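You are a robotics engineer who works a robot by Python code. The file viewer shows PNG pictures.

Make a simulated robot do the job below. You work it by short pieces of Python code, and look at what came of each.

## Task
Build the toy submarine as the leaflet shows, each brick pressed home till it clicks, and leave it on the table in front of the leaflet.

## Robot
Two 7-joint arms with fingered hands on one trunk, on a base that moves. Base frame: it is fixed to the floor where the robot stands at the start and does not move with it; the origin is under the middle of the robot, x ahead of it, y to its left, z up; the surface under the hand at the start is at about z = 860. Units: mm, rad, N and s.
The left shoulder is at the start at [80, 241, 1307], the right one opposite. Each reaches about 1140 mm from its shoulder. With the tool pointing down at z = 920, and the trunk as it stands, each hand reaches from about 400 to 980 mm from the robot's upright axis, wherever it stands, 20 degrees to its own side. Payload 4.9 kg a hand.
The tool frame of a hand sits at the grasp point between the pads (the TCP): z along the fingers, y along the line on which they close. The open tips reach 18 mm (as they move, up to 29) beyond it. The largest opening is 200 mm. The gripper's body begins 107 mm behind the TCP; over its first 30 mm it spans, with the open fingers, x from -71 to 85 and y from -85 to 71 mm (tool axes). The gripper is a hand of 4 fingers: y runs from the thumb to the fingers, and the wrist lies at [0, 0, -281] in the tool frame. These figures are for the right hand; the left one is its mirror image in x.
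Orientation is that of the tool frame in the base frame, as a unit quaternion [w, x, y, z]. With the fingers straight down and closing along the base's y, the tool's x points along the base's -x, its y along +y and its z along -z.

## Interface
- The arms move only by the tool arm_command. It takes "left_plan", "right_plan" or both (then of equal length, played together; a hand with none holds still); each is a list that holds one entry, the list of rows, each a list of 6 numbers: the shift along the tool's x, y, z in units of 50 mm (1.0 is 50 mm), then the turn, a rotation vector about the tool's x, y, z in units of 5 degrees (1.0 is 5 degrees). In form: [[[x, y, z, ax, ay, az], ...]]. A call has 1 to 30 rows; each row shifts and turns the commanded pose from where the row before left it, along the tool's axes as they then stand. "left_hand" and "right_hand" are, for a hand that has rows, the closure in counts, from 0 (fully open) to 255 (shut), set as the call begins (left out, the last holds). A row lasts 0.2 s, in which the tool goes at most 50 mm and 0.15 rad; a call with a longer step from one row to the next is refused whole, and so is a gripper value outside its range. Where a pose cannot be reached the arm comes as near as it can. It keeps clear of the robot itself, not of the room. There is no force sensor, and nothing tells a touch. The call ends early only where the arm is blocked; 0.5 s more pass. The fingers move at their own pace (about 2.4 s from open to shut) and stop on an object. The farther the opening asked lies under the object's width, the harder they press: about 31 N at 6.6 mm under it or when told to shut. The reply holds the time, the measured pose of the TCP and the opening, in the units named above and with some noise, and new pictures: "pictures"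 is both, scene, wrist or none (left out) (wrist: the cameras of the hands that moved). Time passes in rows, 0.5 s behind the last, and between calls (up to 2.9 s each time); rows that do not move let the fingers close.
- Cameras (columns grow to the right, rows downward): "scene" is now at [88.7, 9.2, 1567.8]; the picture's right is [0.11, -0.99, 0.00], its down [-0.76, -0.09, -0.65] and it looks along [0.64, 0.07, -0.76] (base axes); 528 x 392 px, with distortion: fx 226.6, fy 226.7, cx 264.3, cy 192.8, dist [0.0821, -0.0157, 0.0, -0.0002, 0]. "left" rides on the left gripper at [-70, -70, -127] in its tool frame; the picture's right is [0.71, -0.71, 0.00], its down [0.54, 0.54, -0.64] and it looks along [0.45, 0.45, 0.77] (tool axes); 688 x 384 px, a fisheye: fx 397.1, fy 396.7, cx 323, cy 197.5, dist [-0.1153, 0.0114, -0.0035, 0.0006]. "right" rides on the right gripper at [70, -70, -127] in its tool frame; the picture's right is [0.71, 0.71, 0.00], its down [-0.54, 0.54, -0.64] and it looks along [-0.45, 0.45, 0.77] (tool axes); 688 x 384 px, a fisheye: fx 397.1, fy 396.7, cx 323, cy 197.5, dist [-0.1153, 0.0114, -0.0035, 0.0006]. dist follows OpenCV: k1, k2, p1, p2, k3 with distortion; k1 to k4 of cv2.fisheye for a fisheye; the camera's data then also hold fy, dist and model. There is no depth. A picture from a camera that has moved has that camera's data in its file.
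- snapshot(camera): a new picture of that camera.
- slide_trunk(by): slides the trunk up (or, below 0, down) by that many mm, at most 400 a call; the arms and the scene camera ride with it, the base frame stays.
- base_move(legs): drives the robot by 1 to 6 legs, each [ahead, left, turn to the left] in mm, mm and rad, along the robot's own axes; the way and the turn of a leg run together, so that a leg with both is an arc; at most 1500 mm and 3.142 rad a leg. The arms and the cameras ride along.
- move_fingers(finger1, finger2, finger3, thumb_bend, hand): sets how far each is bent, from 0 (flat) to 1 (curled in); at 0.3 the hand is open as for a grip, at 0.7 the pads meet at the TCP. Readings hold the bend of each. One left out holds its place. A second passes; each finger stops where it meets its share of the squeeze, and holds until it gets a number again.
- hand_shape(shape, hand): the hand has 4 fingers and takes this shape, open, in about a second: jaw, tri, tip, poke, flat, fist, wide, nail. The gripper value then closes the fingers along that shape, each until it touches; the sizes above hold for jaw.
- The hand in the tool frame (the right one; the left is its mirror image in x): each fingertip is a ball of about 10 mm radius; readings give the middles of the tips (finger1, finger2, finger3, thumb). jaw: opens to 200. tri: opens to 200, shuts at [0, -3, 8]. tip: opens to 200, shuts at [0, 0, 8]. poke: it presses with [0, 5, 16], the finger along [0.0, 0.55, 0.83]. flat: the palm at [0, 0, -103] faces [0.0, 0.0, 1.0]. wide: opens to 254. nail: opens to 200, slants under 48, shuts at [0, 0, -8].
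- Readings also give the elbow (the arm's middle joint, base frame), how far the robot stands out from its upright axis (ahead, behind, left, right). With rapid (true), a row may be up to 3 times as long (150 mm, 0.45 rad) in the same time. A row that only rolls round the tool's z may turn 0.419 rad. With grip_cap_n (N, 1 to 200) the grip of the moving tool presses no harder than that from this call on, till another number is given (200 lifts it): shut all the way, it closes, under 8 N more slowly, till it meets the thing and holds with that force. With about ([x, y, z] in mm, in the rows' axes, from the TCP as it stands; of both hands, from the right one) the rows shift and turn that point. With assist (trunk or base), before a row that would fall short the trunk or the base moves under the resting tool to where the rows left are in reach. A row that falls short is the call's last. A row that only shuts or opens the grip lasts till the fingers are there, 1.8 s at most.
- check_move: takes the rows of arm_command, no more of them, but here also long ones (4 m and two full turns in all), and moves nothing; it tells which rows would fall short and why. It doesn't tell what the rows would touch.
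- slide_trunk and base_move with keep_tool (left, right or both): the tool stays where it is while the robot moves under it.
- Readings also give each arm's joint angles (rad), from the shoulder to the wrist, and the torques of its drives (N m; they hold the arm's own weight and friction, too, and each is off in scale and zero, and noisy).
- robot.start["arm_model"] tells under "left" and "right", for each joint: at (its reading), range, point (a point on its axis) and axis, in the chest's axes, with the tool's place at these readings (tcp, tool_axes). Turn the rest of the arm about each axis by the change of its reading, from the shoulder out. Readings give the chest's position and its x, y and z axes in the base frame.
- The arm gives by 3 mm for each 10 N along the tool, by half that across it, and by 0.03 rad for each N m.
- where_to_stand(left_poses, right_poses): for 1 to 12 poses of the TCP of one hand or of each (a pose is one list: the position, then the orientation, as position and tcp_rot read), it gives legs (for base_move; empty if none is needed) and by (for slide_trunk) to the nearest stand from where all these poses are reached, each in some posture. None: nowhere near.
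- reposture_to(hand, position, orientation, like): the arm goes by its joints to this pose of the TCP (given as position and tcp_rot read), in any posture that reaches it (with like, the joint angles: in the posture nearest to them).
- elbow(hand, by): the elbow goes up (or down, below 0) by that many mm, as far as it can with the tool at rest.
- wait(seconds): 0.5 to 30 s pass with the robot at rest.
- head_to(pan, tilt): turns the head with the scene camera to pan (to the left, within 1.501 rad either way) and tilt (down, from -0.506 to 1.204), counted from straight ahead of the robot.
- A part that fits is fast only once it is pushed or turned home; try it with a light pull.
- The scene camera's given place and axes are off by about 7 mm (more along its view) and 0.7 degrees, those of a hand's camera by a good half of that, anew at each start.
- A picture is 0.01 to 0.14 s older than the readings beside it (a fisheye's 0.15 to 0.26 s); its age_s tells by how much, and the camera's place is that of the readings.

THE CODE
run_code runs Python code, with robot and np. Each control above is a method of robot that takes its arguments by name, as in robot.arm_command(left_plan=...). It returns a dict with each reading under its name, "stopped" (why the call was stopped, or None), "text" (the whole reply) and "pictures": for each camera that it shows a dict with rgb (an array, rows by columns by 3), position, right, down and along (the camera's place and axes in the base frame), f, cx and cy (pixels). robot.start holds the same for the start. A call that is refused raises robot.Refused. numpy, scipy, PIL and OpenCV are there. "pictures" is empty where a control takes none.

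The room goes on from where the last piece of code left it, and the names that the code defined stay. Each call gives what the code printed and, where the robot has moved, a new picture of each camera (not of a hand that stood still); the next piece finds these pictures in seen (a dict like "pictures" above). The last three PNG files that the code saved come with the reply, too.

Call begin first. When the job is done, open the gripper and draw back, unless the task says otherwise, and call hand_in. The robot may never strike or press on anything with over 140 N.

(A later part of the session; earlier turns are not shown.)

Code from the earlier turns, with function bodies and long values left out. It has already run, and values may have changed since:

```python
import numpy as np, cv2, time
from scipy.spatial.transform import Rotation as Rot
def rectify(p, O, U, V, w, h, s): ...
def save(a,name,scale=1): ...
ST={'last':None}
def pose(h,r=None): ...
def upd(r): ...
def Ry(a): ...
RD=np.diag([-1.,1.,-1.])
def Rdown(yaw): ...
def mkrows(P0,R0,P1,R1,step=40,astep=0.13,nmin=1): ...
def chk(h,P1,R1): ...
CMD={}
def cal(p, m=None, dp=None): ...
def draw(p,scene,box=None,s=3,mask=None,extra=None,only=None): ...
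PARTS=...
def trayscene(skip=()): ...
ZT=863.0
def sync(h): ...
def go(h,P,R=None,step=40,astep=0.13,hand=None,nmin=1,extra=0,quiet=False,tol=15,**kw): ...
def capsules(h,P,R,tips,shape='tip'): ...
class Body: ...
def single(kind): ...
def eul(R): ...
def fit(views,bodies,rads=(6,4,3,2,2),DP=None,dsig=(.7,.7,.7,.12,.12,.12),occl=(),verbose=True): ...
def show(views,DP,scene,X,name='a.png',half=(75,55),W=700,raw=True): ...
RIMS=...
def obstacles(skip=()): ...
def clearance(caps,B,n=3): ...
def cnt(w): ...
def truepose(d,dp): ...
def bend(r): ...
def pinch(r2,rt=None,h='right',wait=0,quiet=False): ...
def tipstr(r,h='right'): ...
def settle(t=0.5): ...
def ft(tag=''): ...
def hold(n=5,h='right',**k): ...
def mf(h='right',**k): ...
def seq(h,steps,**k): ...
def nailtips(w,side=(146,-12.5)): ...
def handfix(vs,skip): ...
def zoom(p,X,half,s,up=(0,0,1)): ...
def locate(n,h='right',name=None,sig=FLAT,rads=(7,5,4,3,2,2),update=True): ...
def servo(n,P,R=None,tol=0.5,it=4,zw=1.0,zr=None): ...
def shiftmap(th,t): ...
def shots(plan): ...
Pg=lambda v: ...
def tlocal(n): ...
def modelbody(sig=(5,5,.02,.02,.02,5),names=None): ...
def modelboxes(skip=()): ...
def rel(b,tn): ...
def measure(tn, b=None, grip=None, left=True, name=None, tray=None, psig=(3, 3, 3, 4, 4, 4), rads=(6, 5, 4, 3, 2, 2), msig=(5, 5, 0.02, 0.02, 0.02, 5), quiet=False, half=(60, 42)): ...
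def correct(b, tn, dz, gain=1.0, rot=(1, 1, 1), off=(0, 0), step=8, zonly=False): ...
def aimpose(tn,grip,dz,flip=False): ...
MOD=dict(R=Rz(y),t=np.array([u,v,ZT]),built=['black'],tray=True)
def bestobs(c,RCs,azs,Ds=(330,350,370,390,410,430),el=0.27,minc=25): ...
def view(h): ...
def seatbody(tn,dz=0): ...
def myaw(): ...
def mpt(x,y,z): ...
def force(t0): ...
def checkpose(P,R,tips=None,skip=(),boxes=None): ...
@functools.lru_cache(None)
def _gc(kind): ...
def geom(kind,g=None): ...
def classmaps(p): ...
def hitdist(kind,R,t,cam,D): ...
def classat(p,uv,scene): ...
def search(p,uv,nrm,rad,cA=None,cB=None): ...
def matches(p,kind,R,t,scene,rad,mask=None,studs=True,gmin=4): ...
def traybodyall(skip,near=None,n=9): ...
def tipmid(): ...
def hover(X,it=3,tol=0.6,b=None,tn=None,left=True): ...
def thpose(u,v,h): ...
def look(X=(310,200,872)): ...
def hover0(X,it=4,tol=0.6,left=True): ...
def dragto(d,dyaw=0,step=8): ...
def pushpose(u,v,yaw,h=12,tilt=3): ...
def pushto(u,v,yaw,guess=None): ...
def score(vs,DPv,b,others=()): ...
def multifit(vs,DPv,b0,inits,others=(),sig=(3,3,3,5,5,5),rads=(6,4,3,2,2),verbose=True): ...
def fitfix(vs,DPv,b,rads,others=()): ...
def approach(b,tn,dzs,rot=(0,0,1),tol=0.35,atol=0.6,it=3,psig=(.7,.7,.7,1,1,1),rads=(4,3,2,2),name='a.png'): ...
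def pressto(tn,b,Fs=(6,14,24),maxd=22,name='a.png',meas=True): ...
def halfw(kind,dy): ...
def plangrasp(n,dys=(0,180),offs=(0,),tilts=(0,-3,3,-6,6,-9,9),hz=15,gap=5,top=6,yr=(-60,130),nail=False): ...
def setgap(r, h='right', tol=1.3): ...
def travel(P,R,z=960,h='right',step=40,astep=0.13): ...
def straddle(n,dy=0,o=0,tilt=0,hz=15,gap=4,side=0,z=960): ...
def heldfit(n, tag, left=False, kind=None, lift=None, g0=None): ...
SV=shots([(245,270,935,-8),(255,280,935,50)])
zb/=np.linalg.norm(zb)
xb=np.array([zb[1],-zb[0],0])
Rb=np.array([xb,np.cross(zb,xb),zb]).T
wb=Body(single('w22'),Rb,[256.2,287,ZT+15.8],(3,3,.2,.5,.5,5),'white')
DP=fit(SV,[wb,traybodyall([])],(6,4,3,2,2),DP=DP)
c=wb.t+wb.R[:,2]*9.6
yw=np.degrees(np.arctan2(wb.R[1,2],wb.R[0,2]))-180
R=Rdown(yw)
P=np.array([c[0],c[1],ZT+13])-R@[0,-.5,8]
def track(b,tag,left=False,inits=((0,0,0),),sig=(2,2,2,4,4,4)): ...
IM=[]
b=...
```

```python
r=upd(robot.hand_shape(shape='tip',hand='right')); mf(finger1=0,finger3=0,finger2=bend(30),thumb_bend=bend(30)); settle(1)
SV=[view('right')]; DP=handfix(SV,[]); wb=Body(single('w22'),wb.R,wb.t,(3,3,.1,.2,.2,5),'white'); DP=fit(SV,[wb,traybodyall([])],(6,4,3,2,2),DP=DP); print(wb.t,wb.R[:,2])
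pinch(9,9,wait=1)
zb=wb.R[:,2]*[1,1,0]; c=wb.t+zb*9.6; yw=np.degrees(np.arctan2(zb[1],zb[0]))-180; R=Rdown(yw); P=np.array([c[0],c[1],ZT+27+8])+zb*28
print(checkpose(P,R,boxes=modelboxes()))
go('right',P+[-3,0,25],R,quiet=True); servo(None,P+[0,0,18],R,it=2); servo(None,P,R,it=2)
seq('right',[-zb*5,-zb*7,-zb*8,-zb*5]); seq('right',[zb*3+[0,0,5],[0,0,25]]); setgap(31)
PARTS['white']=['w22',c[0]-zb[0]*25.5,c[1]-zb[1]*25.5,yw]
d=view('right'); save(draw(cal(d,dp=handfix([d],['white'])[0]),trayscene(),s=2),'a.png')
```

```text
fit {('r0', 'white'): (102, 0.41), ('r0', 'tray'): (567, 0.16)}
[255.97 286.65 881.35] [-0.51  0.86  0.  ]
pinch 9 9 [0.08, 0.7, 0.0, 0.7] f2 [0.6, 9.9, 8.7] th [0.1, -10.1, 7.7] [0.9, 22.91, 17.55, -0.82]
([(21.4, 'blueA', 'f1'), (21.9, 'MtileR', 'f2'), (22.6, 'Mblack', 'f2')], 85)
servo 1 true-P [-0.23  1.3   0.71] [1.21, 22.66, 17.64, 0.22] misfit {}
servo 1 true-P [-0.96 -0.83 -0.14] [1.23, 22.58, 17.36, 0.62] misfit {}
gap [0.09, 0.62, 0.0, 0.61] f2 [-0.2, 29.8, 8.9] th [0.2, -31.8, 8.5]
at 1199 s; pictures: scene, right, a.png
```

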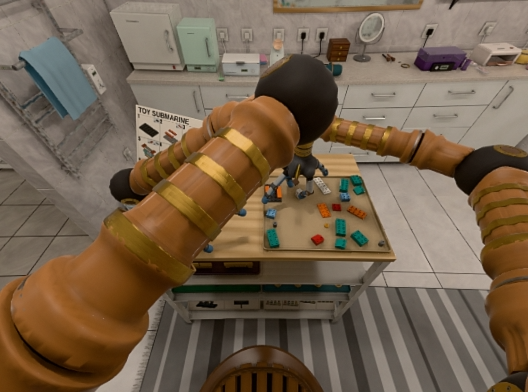

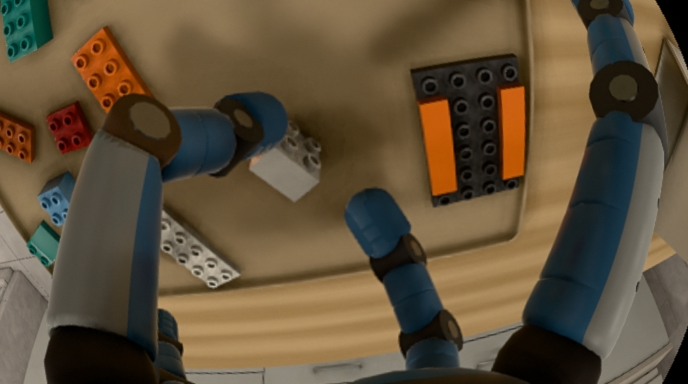

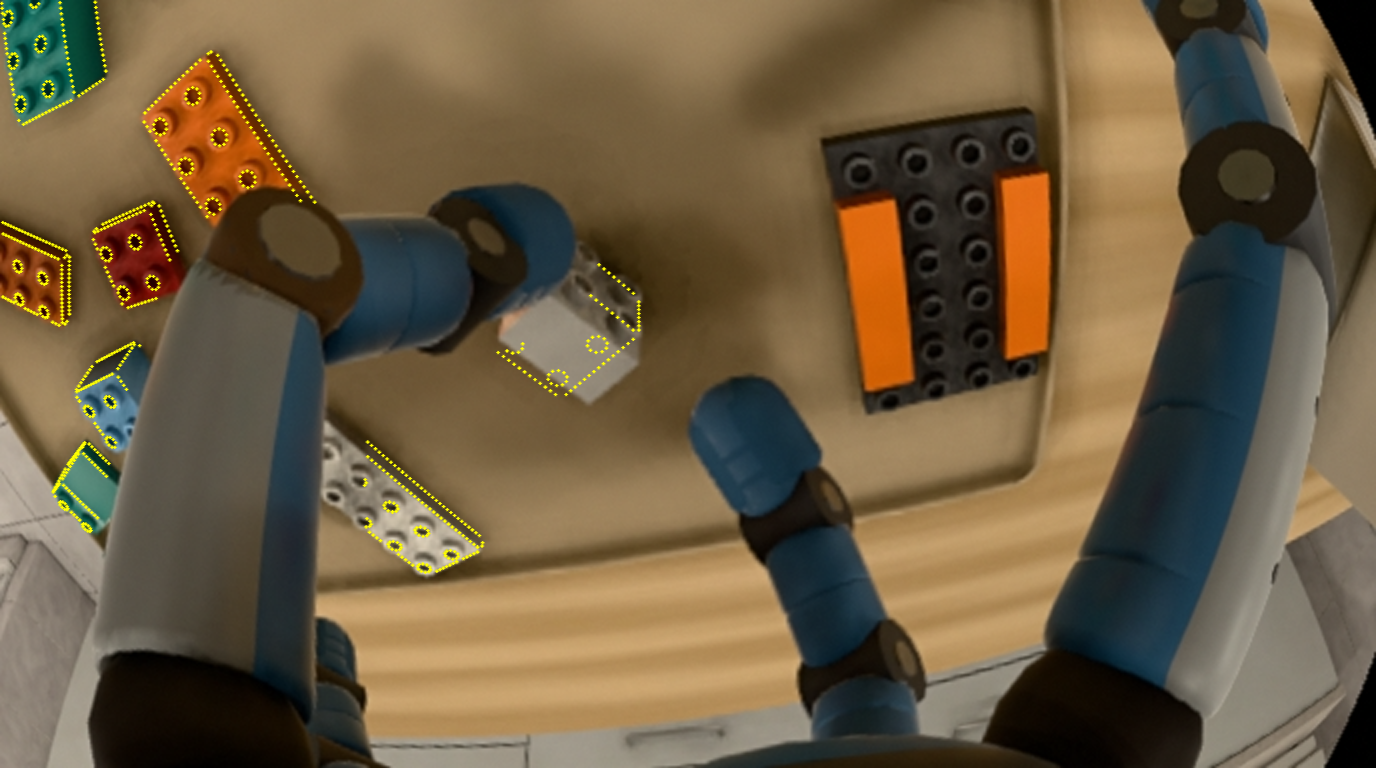

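```python
del PARTS['white']
def refitlying(wb,shift):
    SV=[view('right')]; DP=handfix(SV,[]); oth=trayscene()
    b0=Body(single('w22'),wb.R,wb.t+shift,(3,3,.1,.2,.2,5),'white'); best=None
    for s in (-5,-2.5,0,2.5,5):
        bb=Body(single('w22'),wb.R,wb.t+shift+wb.R[:,2]*s,(3,3,.1,.2,.2,5),'white'); fitfix(SV,DP,bb,(7,5,4,3,2,2),oth); sc=score(SV,DP,bb,oth)
        if best is None or sc>best[0]: best=(sc,bb)
    wb=best[1]; print(best[0],wb.t,wb.R[:,2]); show(SV,DP,wb.scene(),wb.t,'b.png'); return wb
go('right',CMD['right'][0]-zb*22+[0,0,5],quiet=True); settle()
wb=refitlying(wb,-zb*19)
pinch(50,12,wait=1); th=np.array(ST['last']['right_fingertips'][3])
zb=wb.R[:,2]*[1,1,0]; yw=np.degrees(np.arctan2(zb[1],zb[0]))-180; R=Rdown(yw); pv=np.array([wb.t[0],wb.t[1],ZT])
def hook(s,h): return pv-zb*s+[0,0,h]-R@th
print(checkpose(hook(-37,15),R,boxes=modelboxes()))
go('right',hook(-38,50)+[-3,0,3],R,quiet=True); servo(None,hook(-38,36),R,it=2); servo(None,hook(-35,15.5),R,it=3)
pts=[(-35,15.5),(-29.5,15.8),(-26.3,20.8),(-22.3,25.2),(-17.5,28.8),(-12,31.5),(-6,33.3),(0,34),(4,35)]
seq('right',[hook(*b_)-hook(*a_) for a_,b_ in zip(pts,pts[1:])]); seq('right',[[0,0,10],[0,0,15]]); setgap(31)
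PARTS['white']=['w22',pv[0]-zb[0]*16,pv[1]-zb[1]*16,yw]
d=view('right'); save(draw(cal(d,dp=handfix([d],['white'])[0]),trayscene(),s=2),'a.png')
```

```text
41.33123530533693 [266.52 269.84 881.35] [-0.52  0.85  0.  ]
pinch 50 12 [0.09, 0.54, 0.0, 0.69] f2 [-0.3, 48.9, 7.2] th [-0.3, -11.7, 8.1] [1.18, 22.89, 17.5, 0.03]
([(9.7, 'blueA', 'f1'), (12.1, 'MtileR', 'f2'), (12.2, 'wplate', 'f3')], 110)
servo 1 true-P [ 1.21 -0.31 -0.65] [1.26, 23.24, 17.43, 0.33] misfit {'t24C': 0.8}
servo 2 true-P [ 0.27 -0.21 -0.17] [1.01, 23.13, 17.0, 0.47] misfit {}
gap [0.09, 0.61, 0.0, 0.61] f2 [0.2, 32.0, 7.5] th [0.5, -31.4, 7.9]
at 1212 s; pictures: scene, right, b.png, a.png
```

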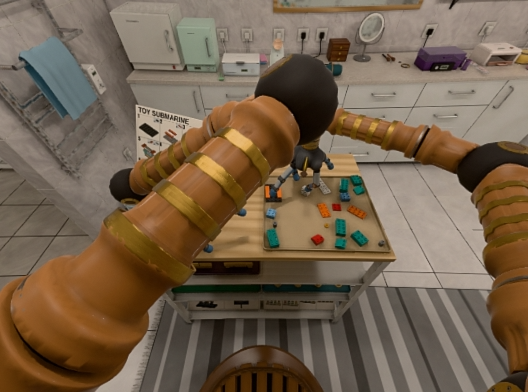

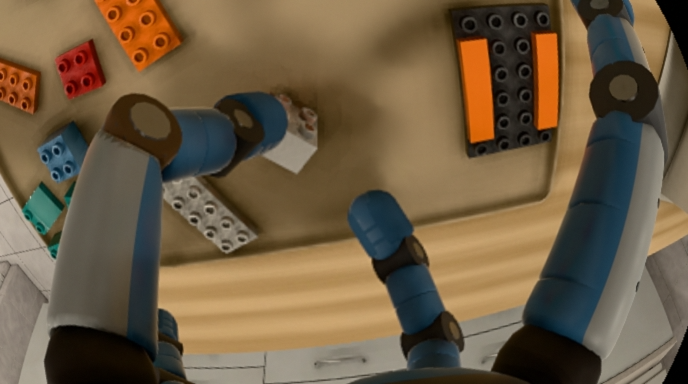

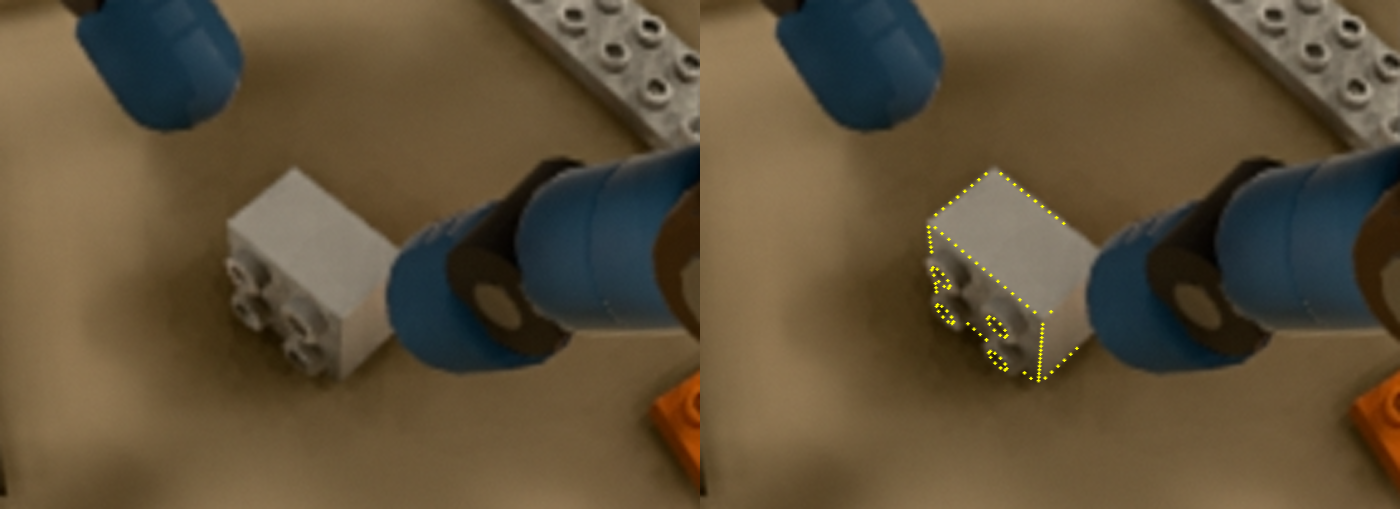

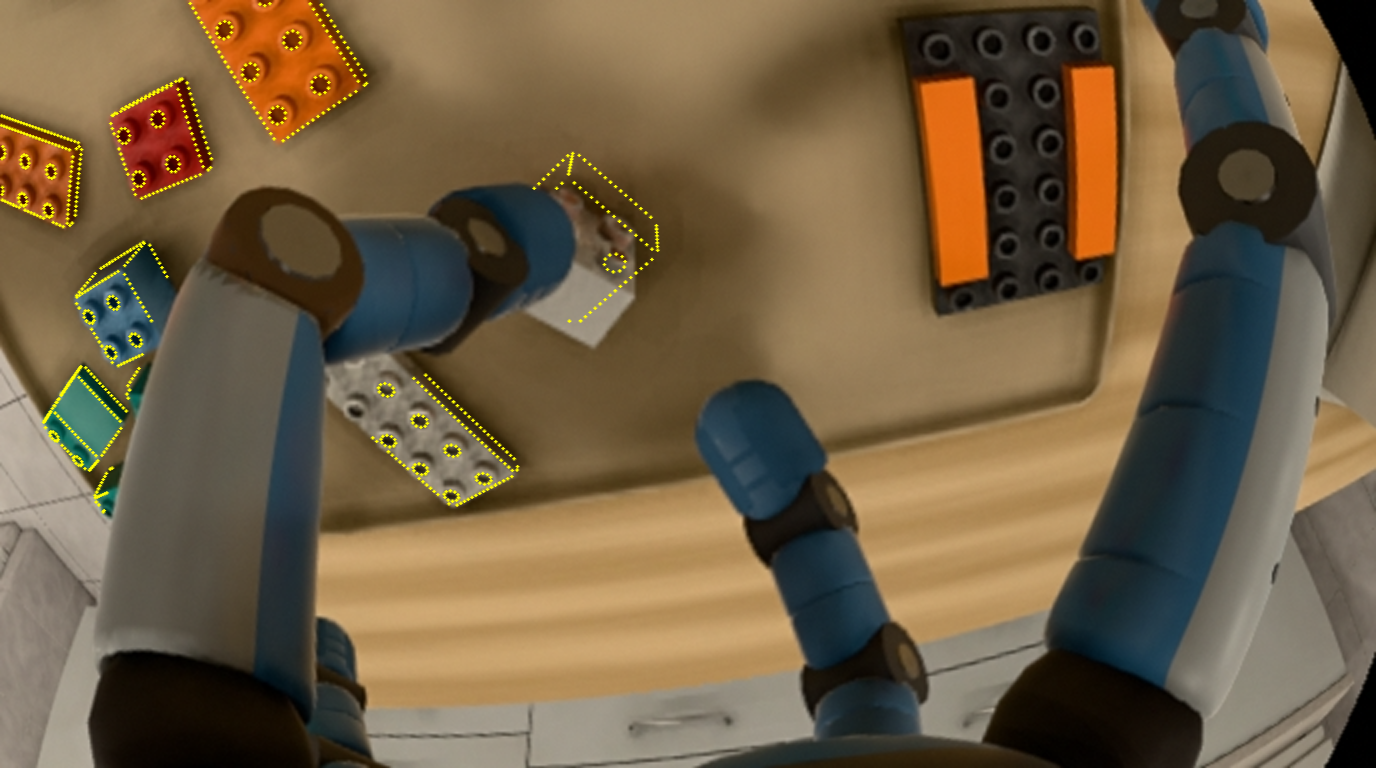

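```python
del PARTS['white']
seq('right',[[0,0,25]]); r=upd(robot.hand_shape(shape='nail',hand='right')); hold(15,hand=cnt(44)); go('right',CMD['right'][0]-zb*22+R[:,1]*-12+[0,0,-25],quiet=True); settle()
wb=refitlying(wb,-zb*33)
zb=wb.R[:,2]*[1,1,0]; yw=np.degrees(np.arctan2(zb[1],zb[0]))-180; R=Rdown(yw); c=wb.t+zb*11.5; P=np.array([c[0],c[1],ZT+24-8])
print([checkpose(P,R,tp,boxes=modelboxes()) for tp in (nailtips(44),nailtips(28,(135,-2)),nailtips(28,(121,4)))])
```

```text
63.67026275492508 [285.08 245.93 881.37] [-0.67  0.74  0.  ]
[([(4.9, 'blueA', 'f1'), (8.9, 'rimF', 'f3'), (16.1, 'orA', 'th')], 151), ([(-0.6, 'rimF', 'f3'), (13.7, 'wplate', 'f3'), (14.3, 'blueA', 'f1')], 165), ([(-0.1, 'wplate', 'f3'), (3.7, 'rimF', 'f3'), (21.1, 'orA', 'th')], 179)]
at 1221 s; pictures: scene, right, b.png
```

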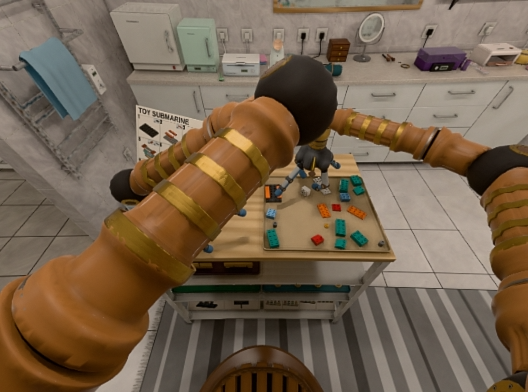

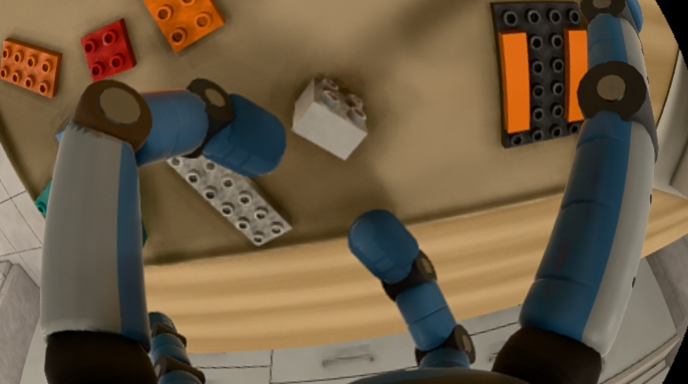

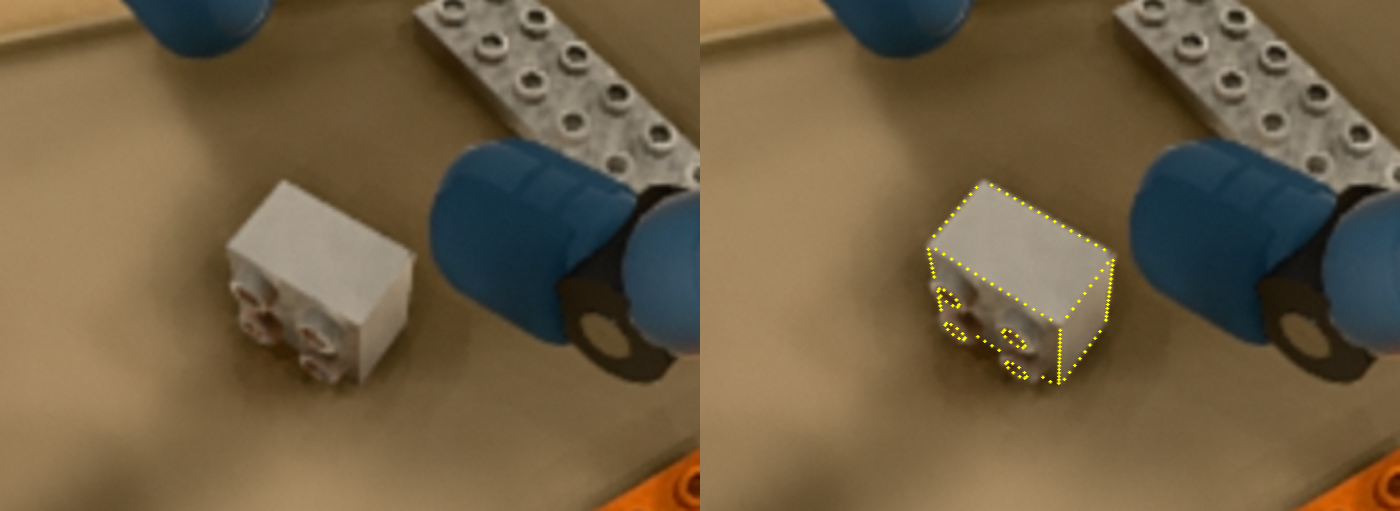

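```python
R=Rdown(yw)@Ry(-1.5); c=wb.t+zb*10.5; P=np.array([c[0],c[1],ZT+23-8])
go('right',P+[-3,0,25],R,quiet=True); servo(None,P+[0,0,20],R,it=2); servo(None,P,R,it=3)
IM=[]; ST['R0g']=None; b=track(wb,'open',sig=(1,1,.3,.5,.5,2)); ST['R0g']=b.grip[1]
hold(6,hand=cnt(22),grip_cap_n=3); b=track(b,'pinch',left=False); ft()
seq('right',[[0,0,3],[0,0,3]]); b=track(b,'up')
for t in (1,1,2):
    settle(t); b=track(b,'wait')
ft(); save(np.vstack([np.hstack(IM[:3]),np.hstack(IM[3:])]),'a.png')
```

```text
servo 1 true-P [-0.12  0.54  0.18] [1.37, 23.34, 17.42, 0.14] misfit {}
servo 2 true-P [-0.25  0.39 -0.32] [1.05, 23.25, 17.05, 0.18] misfit {}
open t 1226.7 sc 39 z 16.0 in tool [-10.89  -0.07  -1.07] rot 0 tips [31.9 -8.3] [-31.8  -8.6] ball h 23.1 J [23.25, 17.05]
pinch t 1229.2 sc 32 z 17.3 in tool [-11.2   -1.11  -1.99] rot [-1.29 -1.77 -0.02] tips [21.3 -8.6] [-23.4  -7.5] ball h 23.1 J [22.66, 16.17]
 1229.2 nail 26.0 [0.15, 0.71, 0.12, 0.6] [[132.2, -0.4, -2.0], [0.2, 21.3, -8.6], [-135.9, -0.6, -3.7], [-0.1, -23.4, -7.5]]
up t 1230.2 sc 30 z 22.6 in tool [-11.17  -1.36  -1.38] rot [-1.09 -1.86  0.18] tips [21.3 -8.6] [-23.4  -7.5] ball h 29.0 J [23.08, 17.15]
wait t 1231.2 sc 30 z 22.5 in tool [-11.19  -1.32  -1.37] rot [-1.19 -1.86  0.13] tips [21.3 -8.6] [-23.4  -7.5] ball h 28.9 J [23.5, 17.06]
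wait t 1232.2 sc 29 z 22.3 in tool [-11.29  -1.22  -1.22] rot [-1.15 -1.85  0.12] tips [21.3 -8.6] [-23.4  -7.5] ball h 28.9 J [23.39, 17.11]
wait t 1234.2 sc 29 z 22.3 in tool [-11.34  -1.14  -1.17] rot [-1.27 -1.9   0.07] tips [21.3 -8.6] [-23.4  -7.5] ball h 28.9 J [23.23, 17.21]
 1234.2 nail 25.2 [0.15, 0.71, 0.12, 0.6] [[132.2, -0.4, -2.0], [0.2, 21.3, -8.6], [-132.4, 0.4, -3.0], [-0.1, -23.4, -7.5]]
at 1234 s; pictures: scene, right, a.png
```

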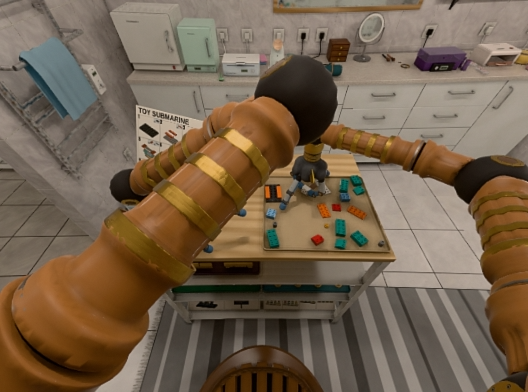

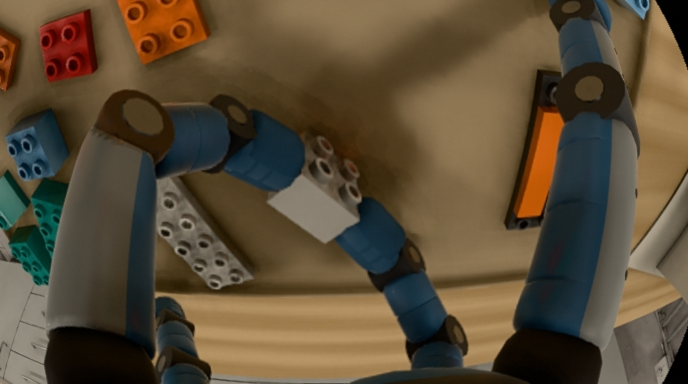

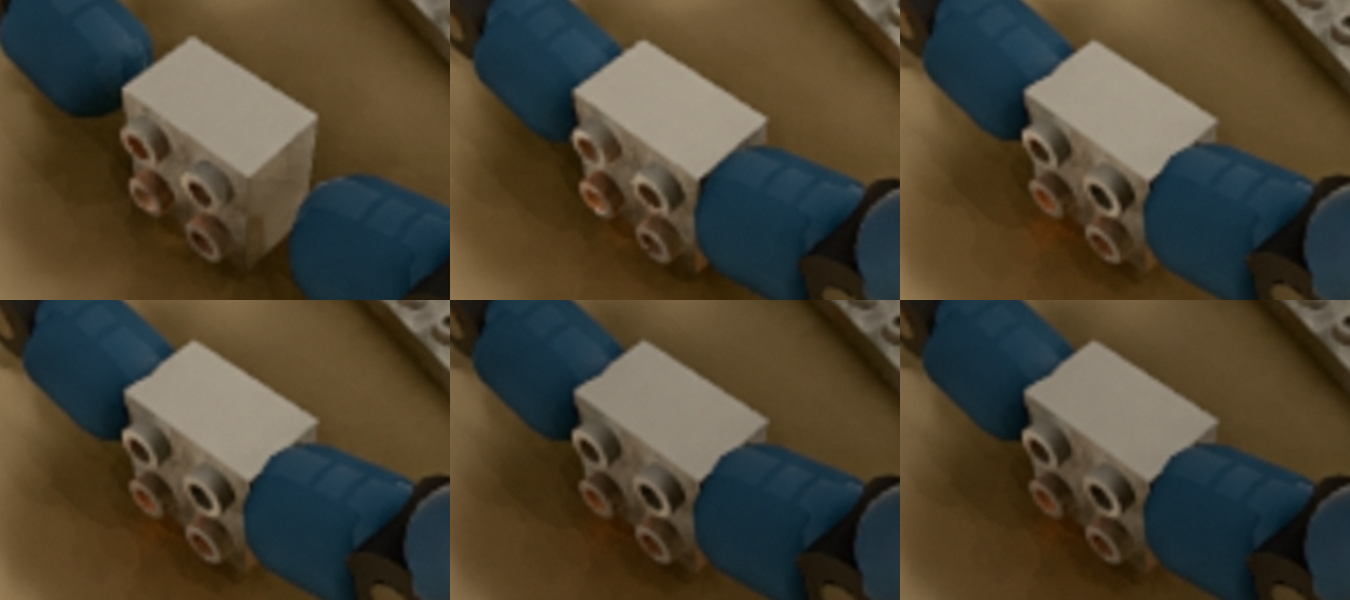

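```python
print(robot.start['arm_model']['right'][-1] if isinstance(robot.start['arm_model']['right'],list) else {k:(v if k!='joints' else [(j['at'],j['range']) for j in v]) for k,v in robot.start['arm_model']['right'].items()})
print(ST['last']['right_joint angles'])
def chkpath(h,poses):
    P0,R0=CMD[h]; rows=[]
    for P1,R1 in poses: rows+=mkrows(P0,R0,np.array(P1,float),R1,step=150,astep=0.4); P0,R0=np.array(P1,float),R1
    return robot.check_move(**{h+'_plan':[rows]})['text'].split('\n')[0]
for sg in (-1,1):
    print(sg,chkpath('right',[([200,300,930],Rdown(-48)),([120,310,930],Rdown(sg*90)),([60,310,930],Rdown(sg*179.9)),([60,310,900],Ry(-50)@Rdown(180))]))
print(chkpath('right',[([200,300,930],Rdown(-48)),([60,310,930],Rdown(0)),([60,310,900],Ry(-50)@Rdown(0))]))
```

```text
{'at': [0.83113, 1.4399, -1.16937, 1.80764, 1.54078, -2.0005, -0.62553], 'range': [[-1.8675, 1.8675], [-1.15192, 2.16421], [-2.56563, 2.56563], [0.03491, 2.56563], [-2.86234, 2.86234], [-2.00713, 2.00713], [-3.00197, 3.00197]], 'point': [[100.3, -241.0, 106.1], [98.7, -241.0, -4.2], [188.1, -339.2, -23.0], [426.5, -544.4, -51.2], [532.1, -470.7, -0.4], [684.6, -263.4, 111.7], [682.7, -263.6, 41.7]], 'axis': [[-0.0144, 0.0, -0.9999], [-0.7387, -0.674, 0.0106], [0.6663, -0.7324, -0.1401], [-0.1945, -0.3521, 0.9155], [0.5434, 0.7383, 0.3994], [0.8104, -0.5855, -0.0203], [-0.0274, -0.0033, -0.9996]], 'slides': [False, False, False, False, False, False, False], 'tcp': [676.9, -264.3, -168.9], 'tool_axes': [[-0.9996, -0.0001, 0.0274], [-0.0002, 1.0, -0.0033], [-0.0274, -0.0033, -0.9996]]}
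[0.632, 1.37, -1.7, 1.515, 1.363, -1.45, 0.176]
-1 every row is in reach
1 right hand would fall short: row 12 (row 12: joint 7 at its end (1 is at the shoulder); short by 6.0 mm and 0.192 rad; another posture of the arm reaches the last pose; with assist the robot looks for a place from which the rows are in reach)
every row is in reach
at 1234 s; pictures: scene
```

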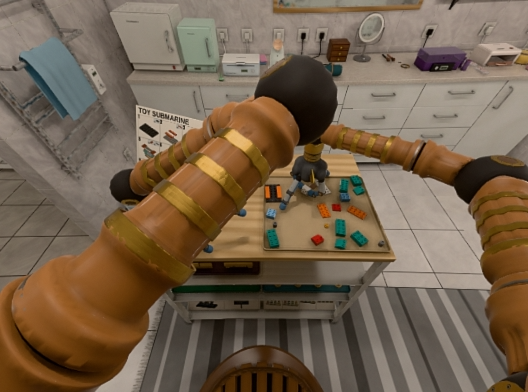

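```python
tips=np.array(ST['last']['right_fingertips'])
TAB={'table':(np.eye(3),np.array([266,440,760.]),np.array([274,450,100.]))}
for u,v in ((50,316),(54,316),(50,320)):
    R=Ry(-53)@Rdown(180); P=np.array([u,v,ZT+24.5])-R@[0,0,-8]
    print(u,v,clearance(capsules('right',P,R,tips),{**obstacles(),**TAB},4))
go('right',CMD['right'][0]+[0,0,25],step=10,quiet=True); b=track(b,'up')
z=CMD['right'][0][2]
go('right',[200,290,z],Rdown(-100),step=15,astep=.1,quiet=True); b=track(b,'way')
go('right',[52,316,z+3],Rdown(-179),step=15,astep=.1,quiet=True); b=track(b,'there'); ft()
```

```text
50 316 [(-2.4, 't24A', 'th'), (6.6, 'rslope', 'f2'), (7.2, 'table', 'f3'), (17.1, 'rimN', 'th')]
54 316 [(-1.9, 't24A', 'th'), (3.2, 'table', 'f3'), (4.8, 'rslope', 'f2'), (19.5, 'rimN', 'th')]
50 320 [(-4.6, 't24A', 'th'), (7.2, 'table', 'f3'), (9.8, 'rslope', 'f2'), (17.1, 'rimN', 'th')]
up t 1235.6 sc 29 z 47.9 in tool [-11.1   -1.53  -1.14] rot [-0.79 -1.25  0.41] tips [21.3 -8.6] [-23.4  -7.5] ball h 54.5 J [23.1, 17.14]
way t 1238.1 sc 24 z 47.6 in tool [-10.91  -1.49  -0.99] rot [-0.56 -0.21  0.23] tips [21.3 -8.6] [-23.4  -7.5] ball h 54.6 J [20.99, 17.62]
there t 1241.3 sc 28 z 50.6 in tool [-11.39  -1.29  -0.09] rot [-0.49 -0.22  0.54] tips [21.3 -8.6] [-23.4  -7.5] ball h 58.5 J [16.89, 14.78]
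 1241.3 nail 25.2 [0.15, 0.71, 0.12, 0.6] [[132.2, -0.4, -2.0], [0.2, 21.3, -8.6], [-132.4, 0.4, -3.0], [-0.1, -23.4, -7.5]]
at 1241 s; pictures: scene, right
```

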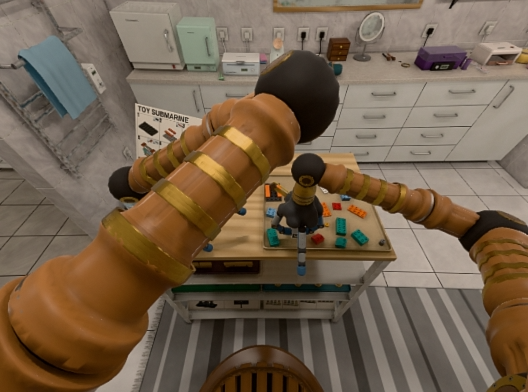

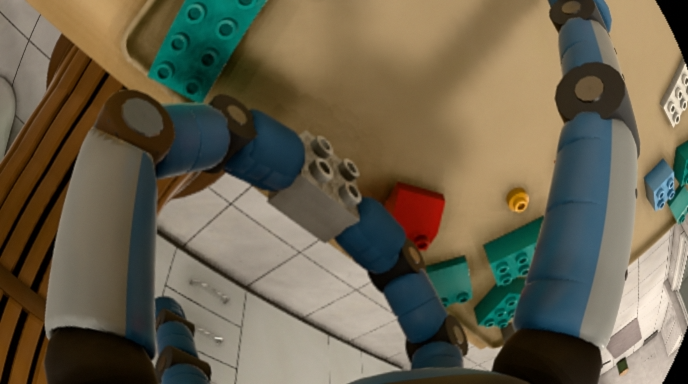

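```python
R=Ry(-53)@Rdown(-179.9); P=np.array([50,312,ZT+24.5])-R@[0,0,-8]
go('right',P+[-4,0,34],R,step=15,astep=.1,quiet=True); b=track(b,'leant'); Pt,Rt=truepose(ST['st'][0][0],ST['st'][1][0]); off=CMD['right'][0]-Pt; print(off,Pt)
go('right',P+off+[0,0,8],R,step=8,quiet=True); b=track(b,'low')
low=min((b.t+b.R@[x,y,z])[2] for x in (-15.8,15.8) for y in (-15.8,15.8) for z in (0,19.2))-ZT; print('low',low,b.R[:,2],b.t)
go('right',CMD['right'][0]-[0,0,low-1.0],step=4,quiet=True); b=track(b,'down')
hold(4,hand=cnt(42)); seq('right',[[-2,0,8],[-3,0,15],[0,0,20]])
go('right',[60,312,935],Rdown(-179),quiet=True); settle()
PARTS['white']=['w22',60,311,0]
d=view('right'); save(draw(cal(d,dp=handfix([d],['white'])[0]),trayscene(),s=2),'a.png')
```

```text
leant t 1243.8 sc 39 z 41.5 in tool [-11.53  -1.39   0.28] rot [-0.28  0.61  0.84] tips [20.2 -7.5] [-21.4  -8.2] ball h 55.6 J [11.6, 11.78]
[-5.25 -3.61  4.24] [ 57.64 315.61 914.94]
low t 1244.8 sc 42 z 21.2 in tool [-11.52  -1.41   0.22] rot [-0.27  0.58  0.85] tips [20.2 -7.5] [-21.4  -8.2] ball h 35.2 J [10.44, 10.68]
low 9.719931902789313 [ 0.72 -0.    0.69] [ 43.87 313.42 886.71]
down t 1245.9 sc 47 z 12.0 in tool [-10.18  -1.12   0.67] rot [-0.07  2.28  0.2 ] tips [22.3 -7.8] [-24.2  -7.9] ball h 25.0 J [8.89, 9.62]
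Traceback (most recent call last):
  File "code150", line 7, in <module>
    go('right',[60,312,935],Rdown(-179),quiet=True); settle()
    ~~^^^^^^^^^^^^^^^^^^^^^^^^^^^^^^^^^^^^^^^^^^^^^
Short: None | -0.19]
right_elbow: [397.4, -202.3, 1055.9]
right joints allow a turn about the tool's z of: [0.175, -5.76]
trunk travel left (down, up): [-325.0, 515.0]
robot x, y, heading: [204.3, 363.0, -0.369]
stands out: [671.0, 304.0, 350.0, 548.0]
chest position: [188.5, 372.0, 1309.4]
chest axes: [[0.9321, -0.3619, 0.0154], [0.362, 0.9322, 0.0013], [-0.0148, 0.0044, 0.9999]]
head pan, tilt: [0.002, 0.852]
at 1251 s; pictures: scene, right
```

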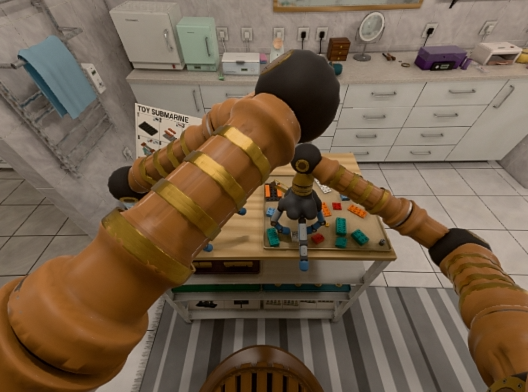

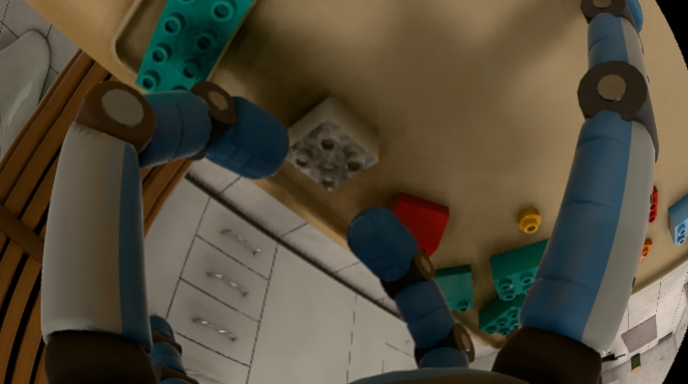

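```python
print(ST['last']['text'][:900]); print(pose('right')[0],eul(pose('right')[1]@RD)); settle(); print(pose('right')[0],eul(pose('right')[1]@RD))
```

```text
time_s: 1250.8
left_position: [776.2, 319.8, 963.3]
left_tcp_rot: [0.252, 0.923, -0.248, 0.151]
left_width: 199.9
left_shape: jaw
left_bend: [0.3, 0.3, 0.3, 0.3]
left_fingertips: [[-110.5, -0.2, 8.1], [0.8, 109.6, 7.9], [108.5, -0.7, 8.3], [0.2, -110.3, 8.6]]
left_joint angles: [-0.803, 1.869, 2.1, 2.344, -1.054, -1.47, 2.93]
left_joint torques: [-3.06, 26.93, -0.66, -5.54, 0.94, -1.18, -0.18]
left_elbow: [569.8, 172.9, 1417.6]
right_position: [641.3, 70.3, 904.9]
right_tcp_rot: [-0.017, 0.98, -0.173, -0.093]
right_width: 41.4
right_shape: nail
right_bend: [0.0, 0.67, 0.0, 0.56]
right_fingertips: [[145.3, 0.4, -12.8], [0.0, 30.7, -7.6], [-146.3, -0.4, -14.3], [0.1, -30.5, -7.6]]
right_joint angles: [0.738, 0.967, -1.456, 1.998, 1.243, -1.981, 2.758]
right_joint torques: [0.27, 16.23, 14.04, 5.29, 0.74, 0.12, -0.19]
right_elbow: [397.4, -202.3, 1055.9]
right joints allow a turn about the 
[ 63.8  314.45 904.9 ] [  -0.07  -10.85 -179.22]
[ 64.33 315.61 903.4 ] [   0.06  -10.94 -179.1 ]
at 1251 s; pictures: scene
```

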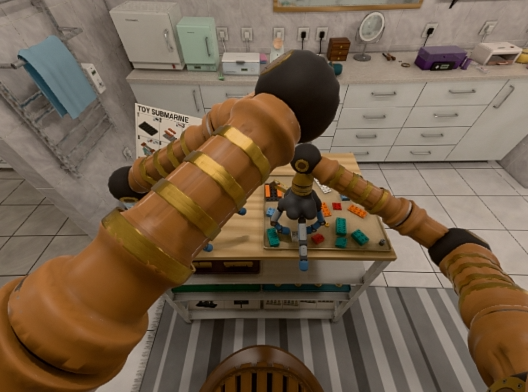

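```python
sync('right'); go('right',CMD['right'][0]+[0,0,15],Ry(-8)@CMD['right'][1])
r=upd(robot.elbow(hand='right',by=200)); print(r['right_elbow'],r['right_joint angles'],pose('right')[0]); sync('right')
go('right',[90,312,950],Rdown(-150)); go('right',[90,312,950],Rdown(-70)); go('right',[70,312,945],Rdown(0)); settle()
print(ST['last']['right_elbow'],ST['last']['right_joint angles'])
PARTS['white']=['w22',60,313,0]; locate('white',rads=(12,9,7,5,4,3,2,2),name='a.png'); locate('t24A')
```

```text
right at [ 65.27 314.25 920.1 ] err [ 0.94 -1.35  1.7 ] aerr [ 0.04 -0.17 -0.26] w 41.4
[432.2, -266.8, 1263.8] [0.728, 1.51, -1.81, 2.117, 1.457, -1.419, 2.951] [ 65.   313.83 919.7 ]
right at [ 90.68 313.53 948.8 ] err [ 0.68  1.53 -1.2 ] aerr [ 0.15 -0.05  0.32] w 41.4
right at [ 90.44 313.33 948.5 ] err [ 0.44  1.33 -1.5 ] aerr [-0.05 -0.1   0.31] w 41.4
right at [ 68.52 315.27 942.9 ] err [-1.48  3.27 -2.1 ] aerr [0.11 0.02 0.52] w 41.4
[434.2, -266.8, 1323.4] [0.717, 1.618, -1.848, 2.15, 1.475, -1.316, -0.148]
fit {('r0', 'white'): (127, 0.18), ('r0', 'tray'): (665, 0.18)}
white at [ 63.07 312.49 865.5 ] [ 0.   -0.    1.62] moved [ 3.07 -0.51  1.62] | hand -cmd [-0.7   2.75 -1.18] dp [ 0.25  0.68 -0.64 -0.05  0.07  0.11]
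fit {('r0', 't24A'): (180, 0.17), ('r0', 'tray'): (609, 0.19)}
t24A at [ 60.24 394.34 865.5 ] [ 0.   -0.   12.17] moved [-0.01  0.03 -0.05] | hand -cmd [-0.71  2.74 -1.17] dp [ 0.25  0.67 -0.63 -0.05  0.07  0.12]
at 1261 s; pictures: scene, right, a.png
```

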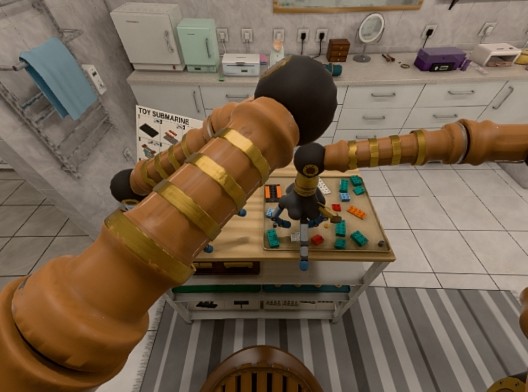

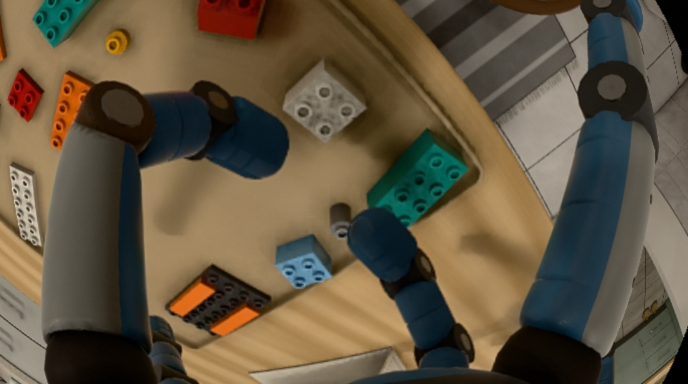

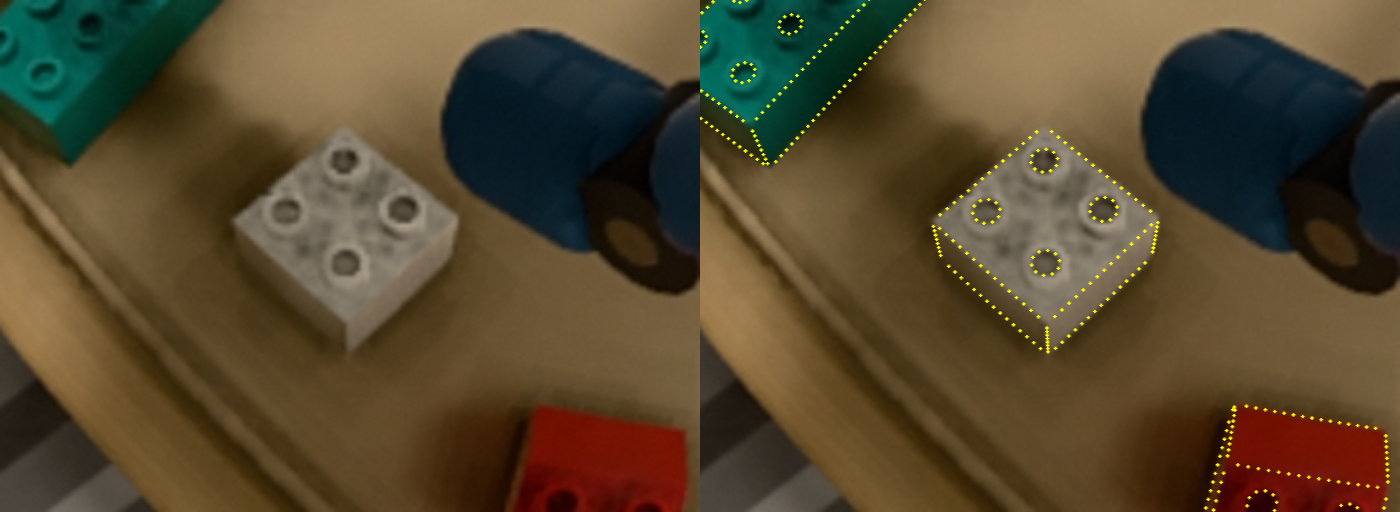

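```python
go('left',CMD['left'][0]+[-10,50,5],quiet=True)
hold(8,hand=cnt(14)); go('right',[90,312,960],quiet=True)
R=Rdown(myaw()+90); P=mpt(0,42,20.2)-[0,0,8]
print(checkpose(P,R,boxes=modelboxes()),checkpose(P+[0,-45,-6],R))
go('right',P+[-2,-30,50],R,quiet=True); settle(); measure(None,quiet=True,left=False)
d=ST['m']['vs'][0]; p=cal(d,dp=ST['m']['DP'][0]); im=rectify(p,[380,460,ZT+9],[0,-1,0],[-1,0,0],120,200,5)
for v in (420,430): cv2.line(im,(int((460-v)*5),0),(int((460-v)*5),1000),(0,255,255),1)
save(im,'a.png'); print(MOD['t'],myaw(),RIMS['rimL'])
```

```text
([(0.9, 'rimL', 'f2'), (2.0, 'MtileL', 'th'), (3.2, 'Mblack', 'th')], 94) ([(26.3, 'rimL', 'th'), (30.4, 'blueA', 'f2'), (39.4, 'rimF', 'th')], 125)
model moved [ 0.07  0.02 -0.15] hand [272.72 402.28 926.64]
[278.45 386.72 865.5 ] 1.6241454966811948 (array([[ 1.  ,  0.01,  0.  ],
       [-0.01,  1.  ,  0.  ],
       [ 0.  ,  0.  ,  1.  ]]), array([198.83, 424.94, 867.3 ]), array([180. ,   2. ,   7.3]))
at 1269 s; pictures: scene, right, left, a.png
```

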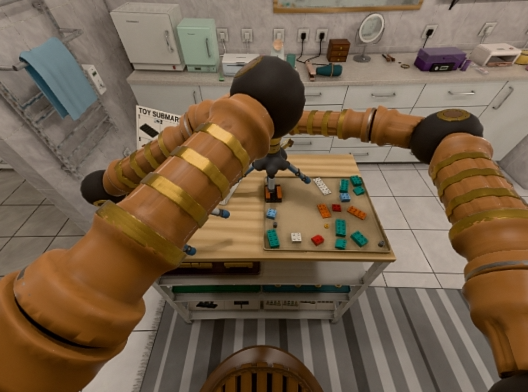

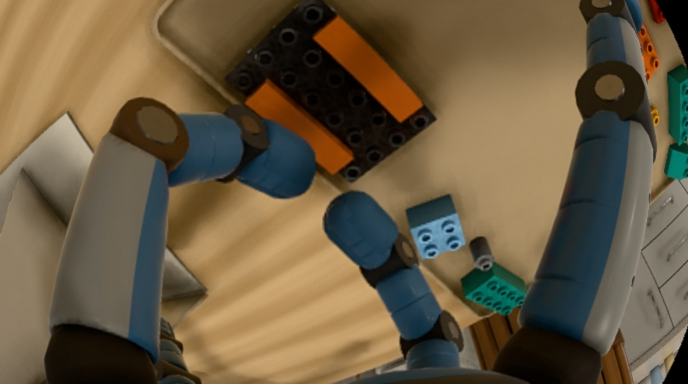

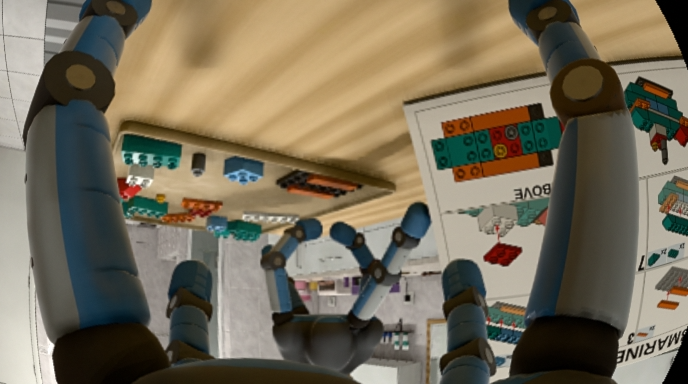

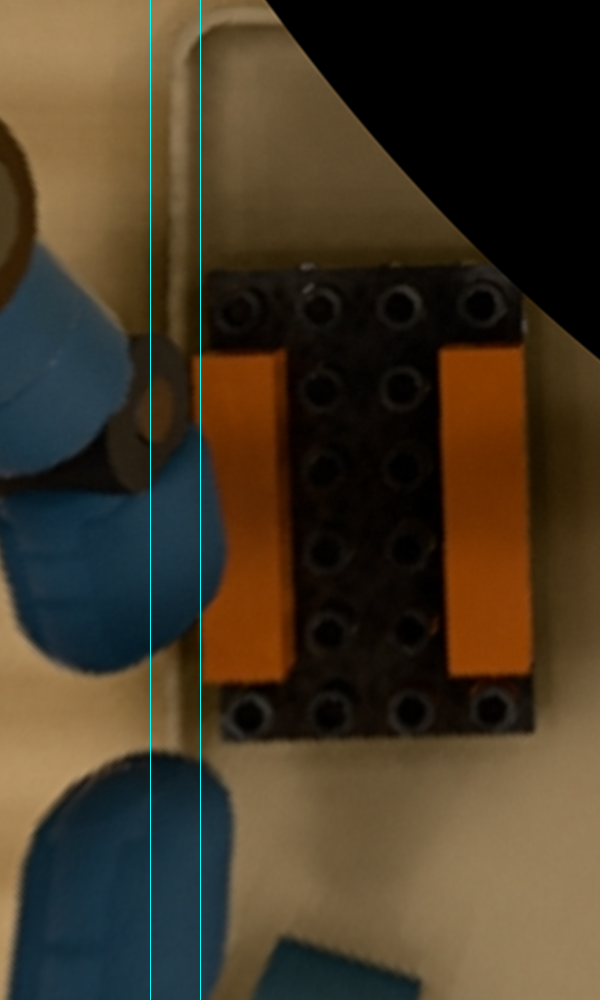

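```python
def hover1(X,it=3,tol=0.5):
    for i in range(it):
        e=mpt(*X)-tipmid()
        if np.abs(e).max()<tol: break
        go('right',CMD['right'][0]+e*(1 if np.linalg.norm(e)>2 else .7),step=12,quiet=True); settle(); measure(None,quiet=True,left=False)
    print('tips at',(tipmid()-MOD['t'])@MOD['R'],ST['last']['right_joint torques'][:4])
hover1((0,46,28),it=2); hover1((0,46,19.6))
dy=MOD['R'][:,1]
seq('right',[-dy*4]*7+[-dy*4+[0,0,-2]]*2+[-dy*4]*4); seq('right',[dy*2+[0,0,3],[0,0,15],-dy*15+[0,0,15]]); settle()
MOD['t']=mpt(0,-44,0); measure(None,quiet=True,left=False,name='a.png',mrads=(12,9,7,5,3,2)); print(MOD['t'],myaw())
```

```text
model moved [ 0.1  -0.05  0.07] hand [276.06 432.65 885.4 ]
model moved [0.11 0.03 0.07] hand [278.34 432.91 885.96]
tips at [ 1.25 46.49 28.26] [1.55, 25.37, 16.71, -2.12]
model moved [ 0.08 -0.17 -0.05] hand [278.35 431.46 878.07]
model moved [-0.18  0.27  0.08] hand [277.25 431.82 876.78]
model moved [ 0.12 -0.3  -0.09] hand [277.5  431.67 877.54]
tips at [ 0.31 45.48 19.84] [1.37, 25.21, 16.73, -1.86]
model moved [-0.91 -2.99 -0.33] hand [279.46 368.35 905.95]
[279.06 339.53 865.5 ] 1.3731954647993347
at 1280 s; pictures: scene, right, a.png
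```

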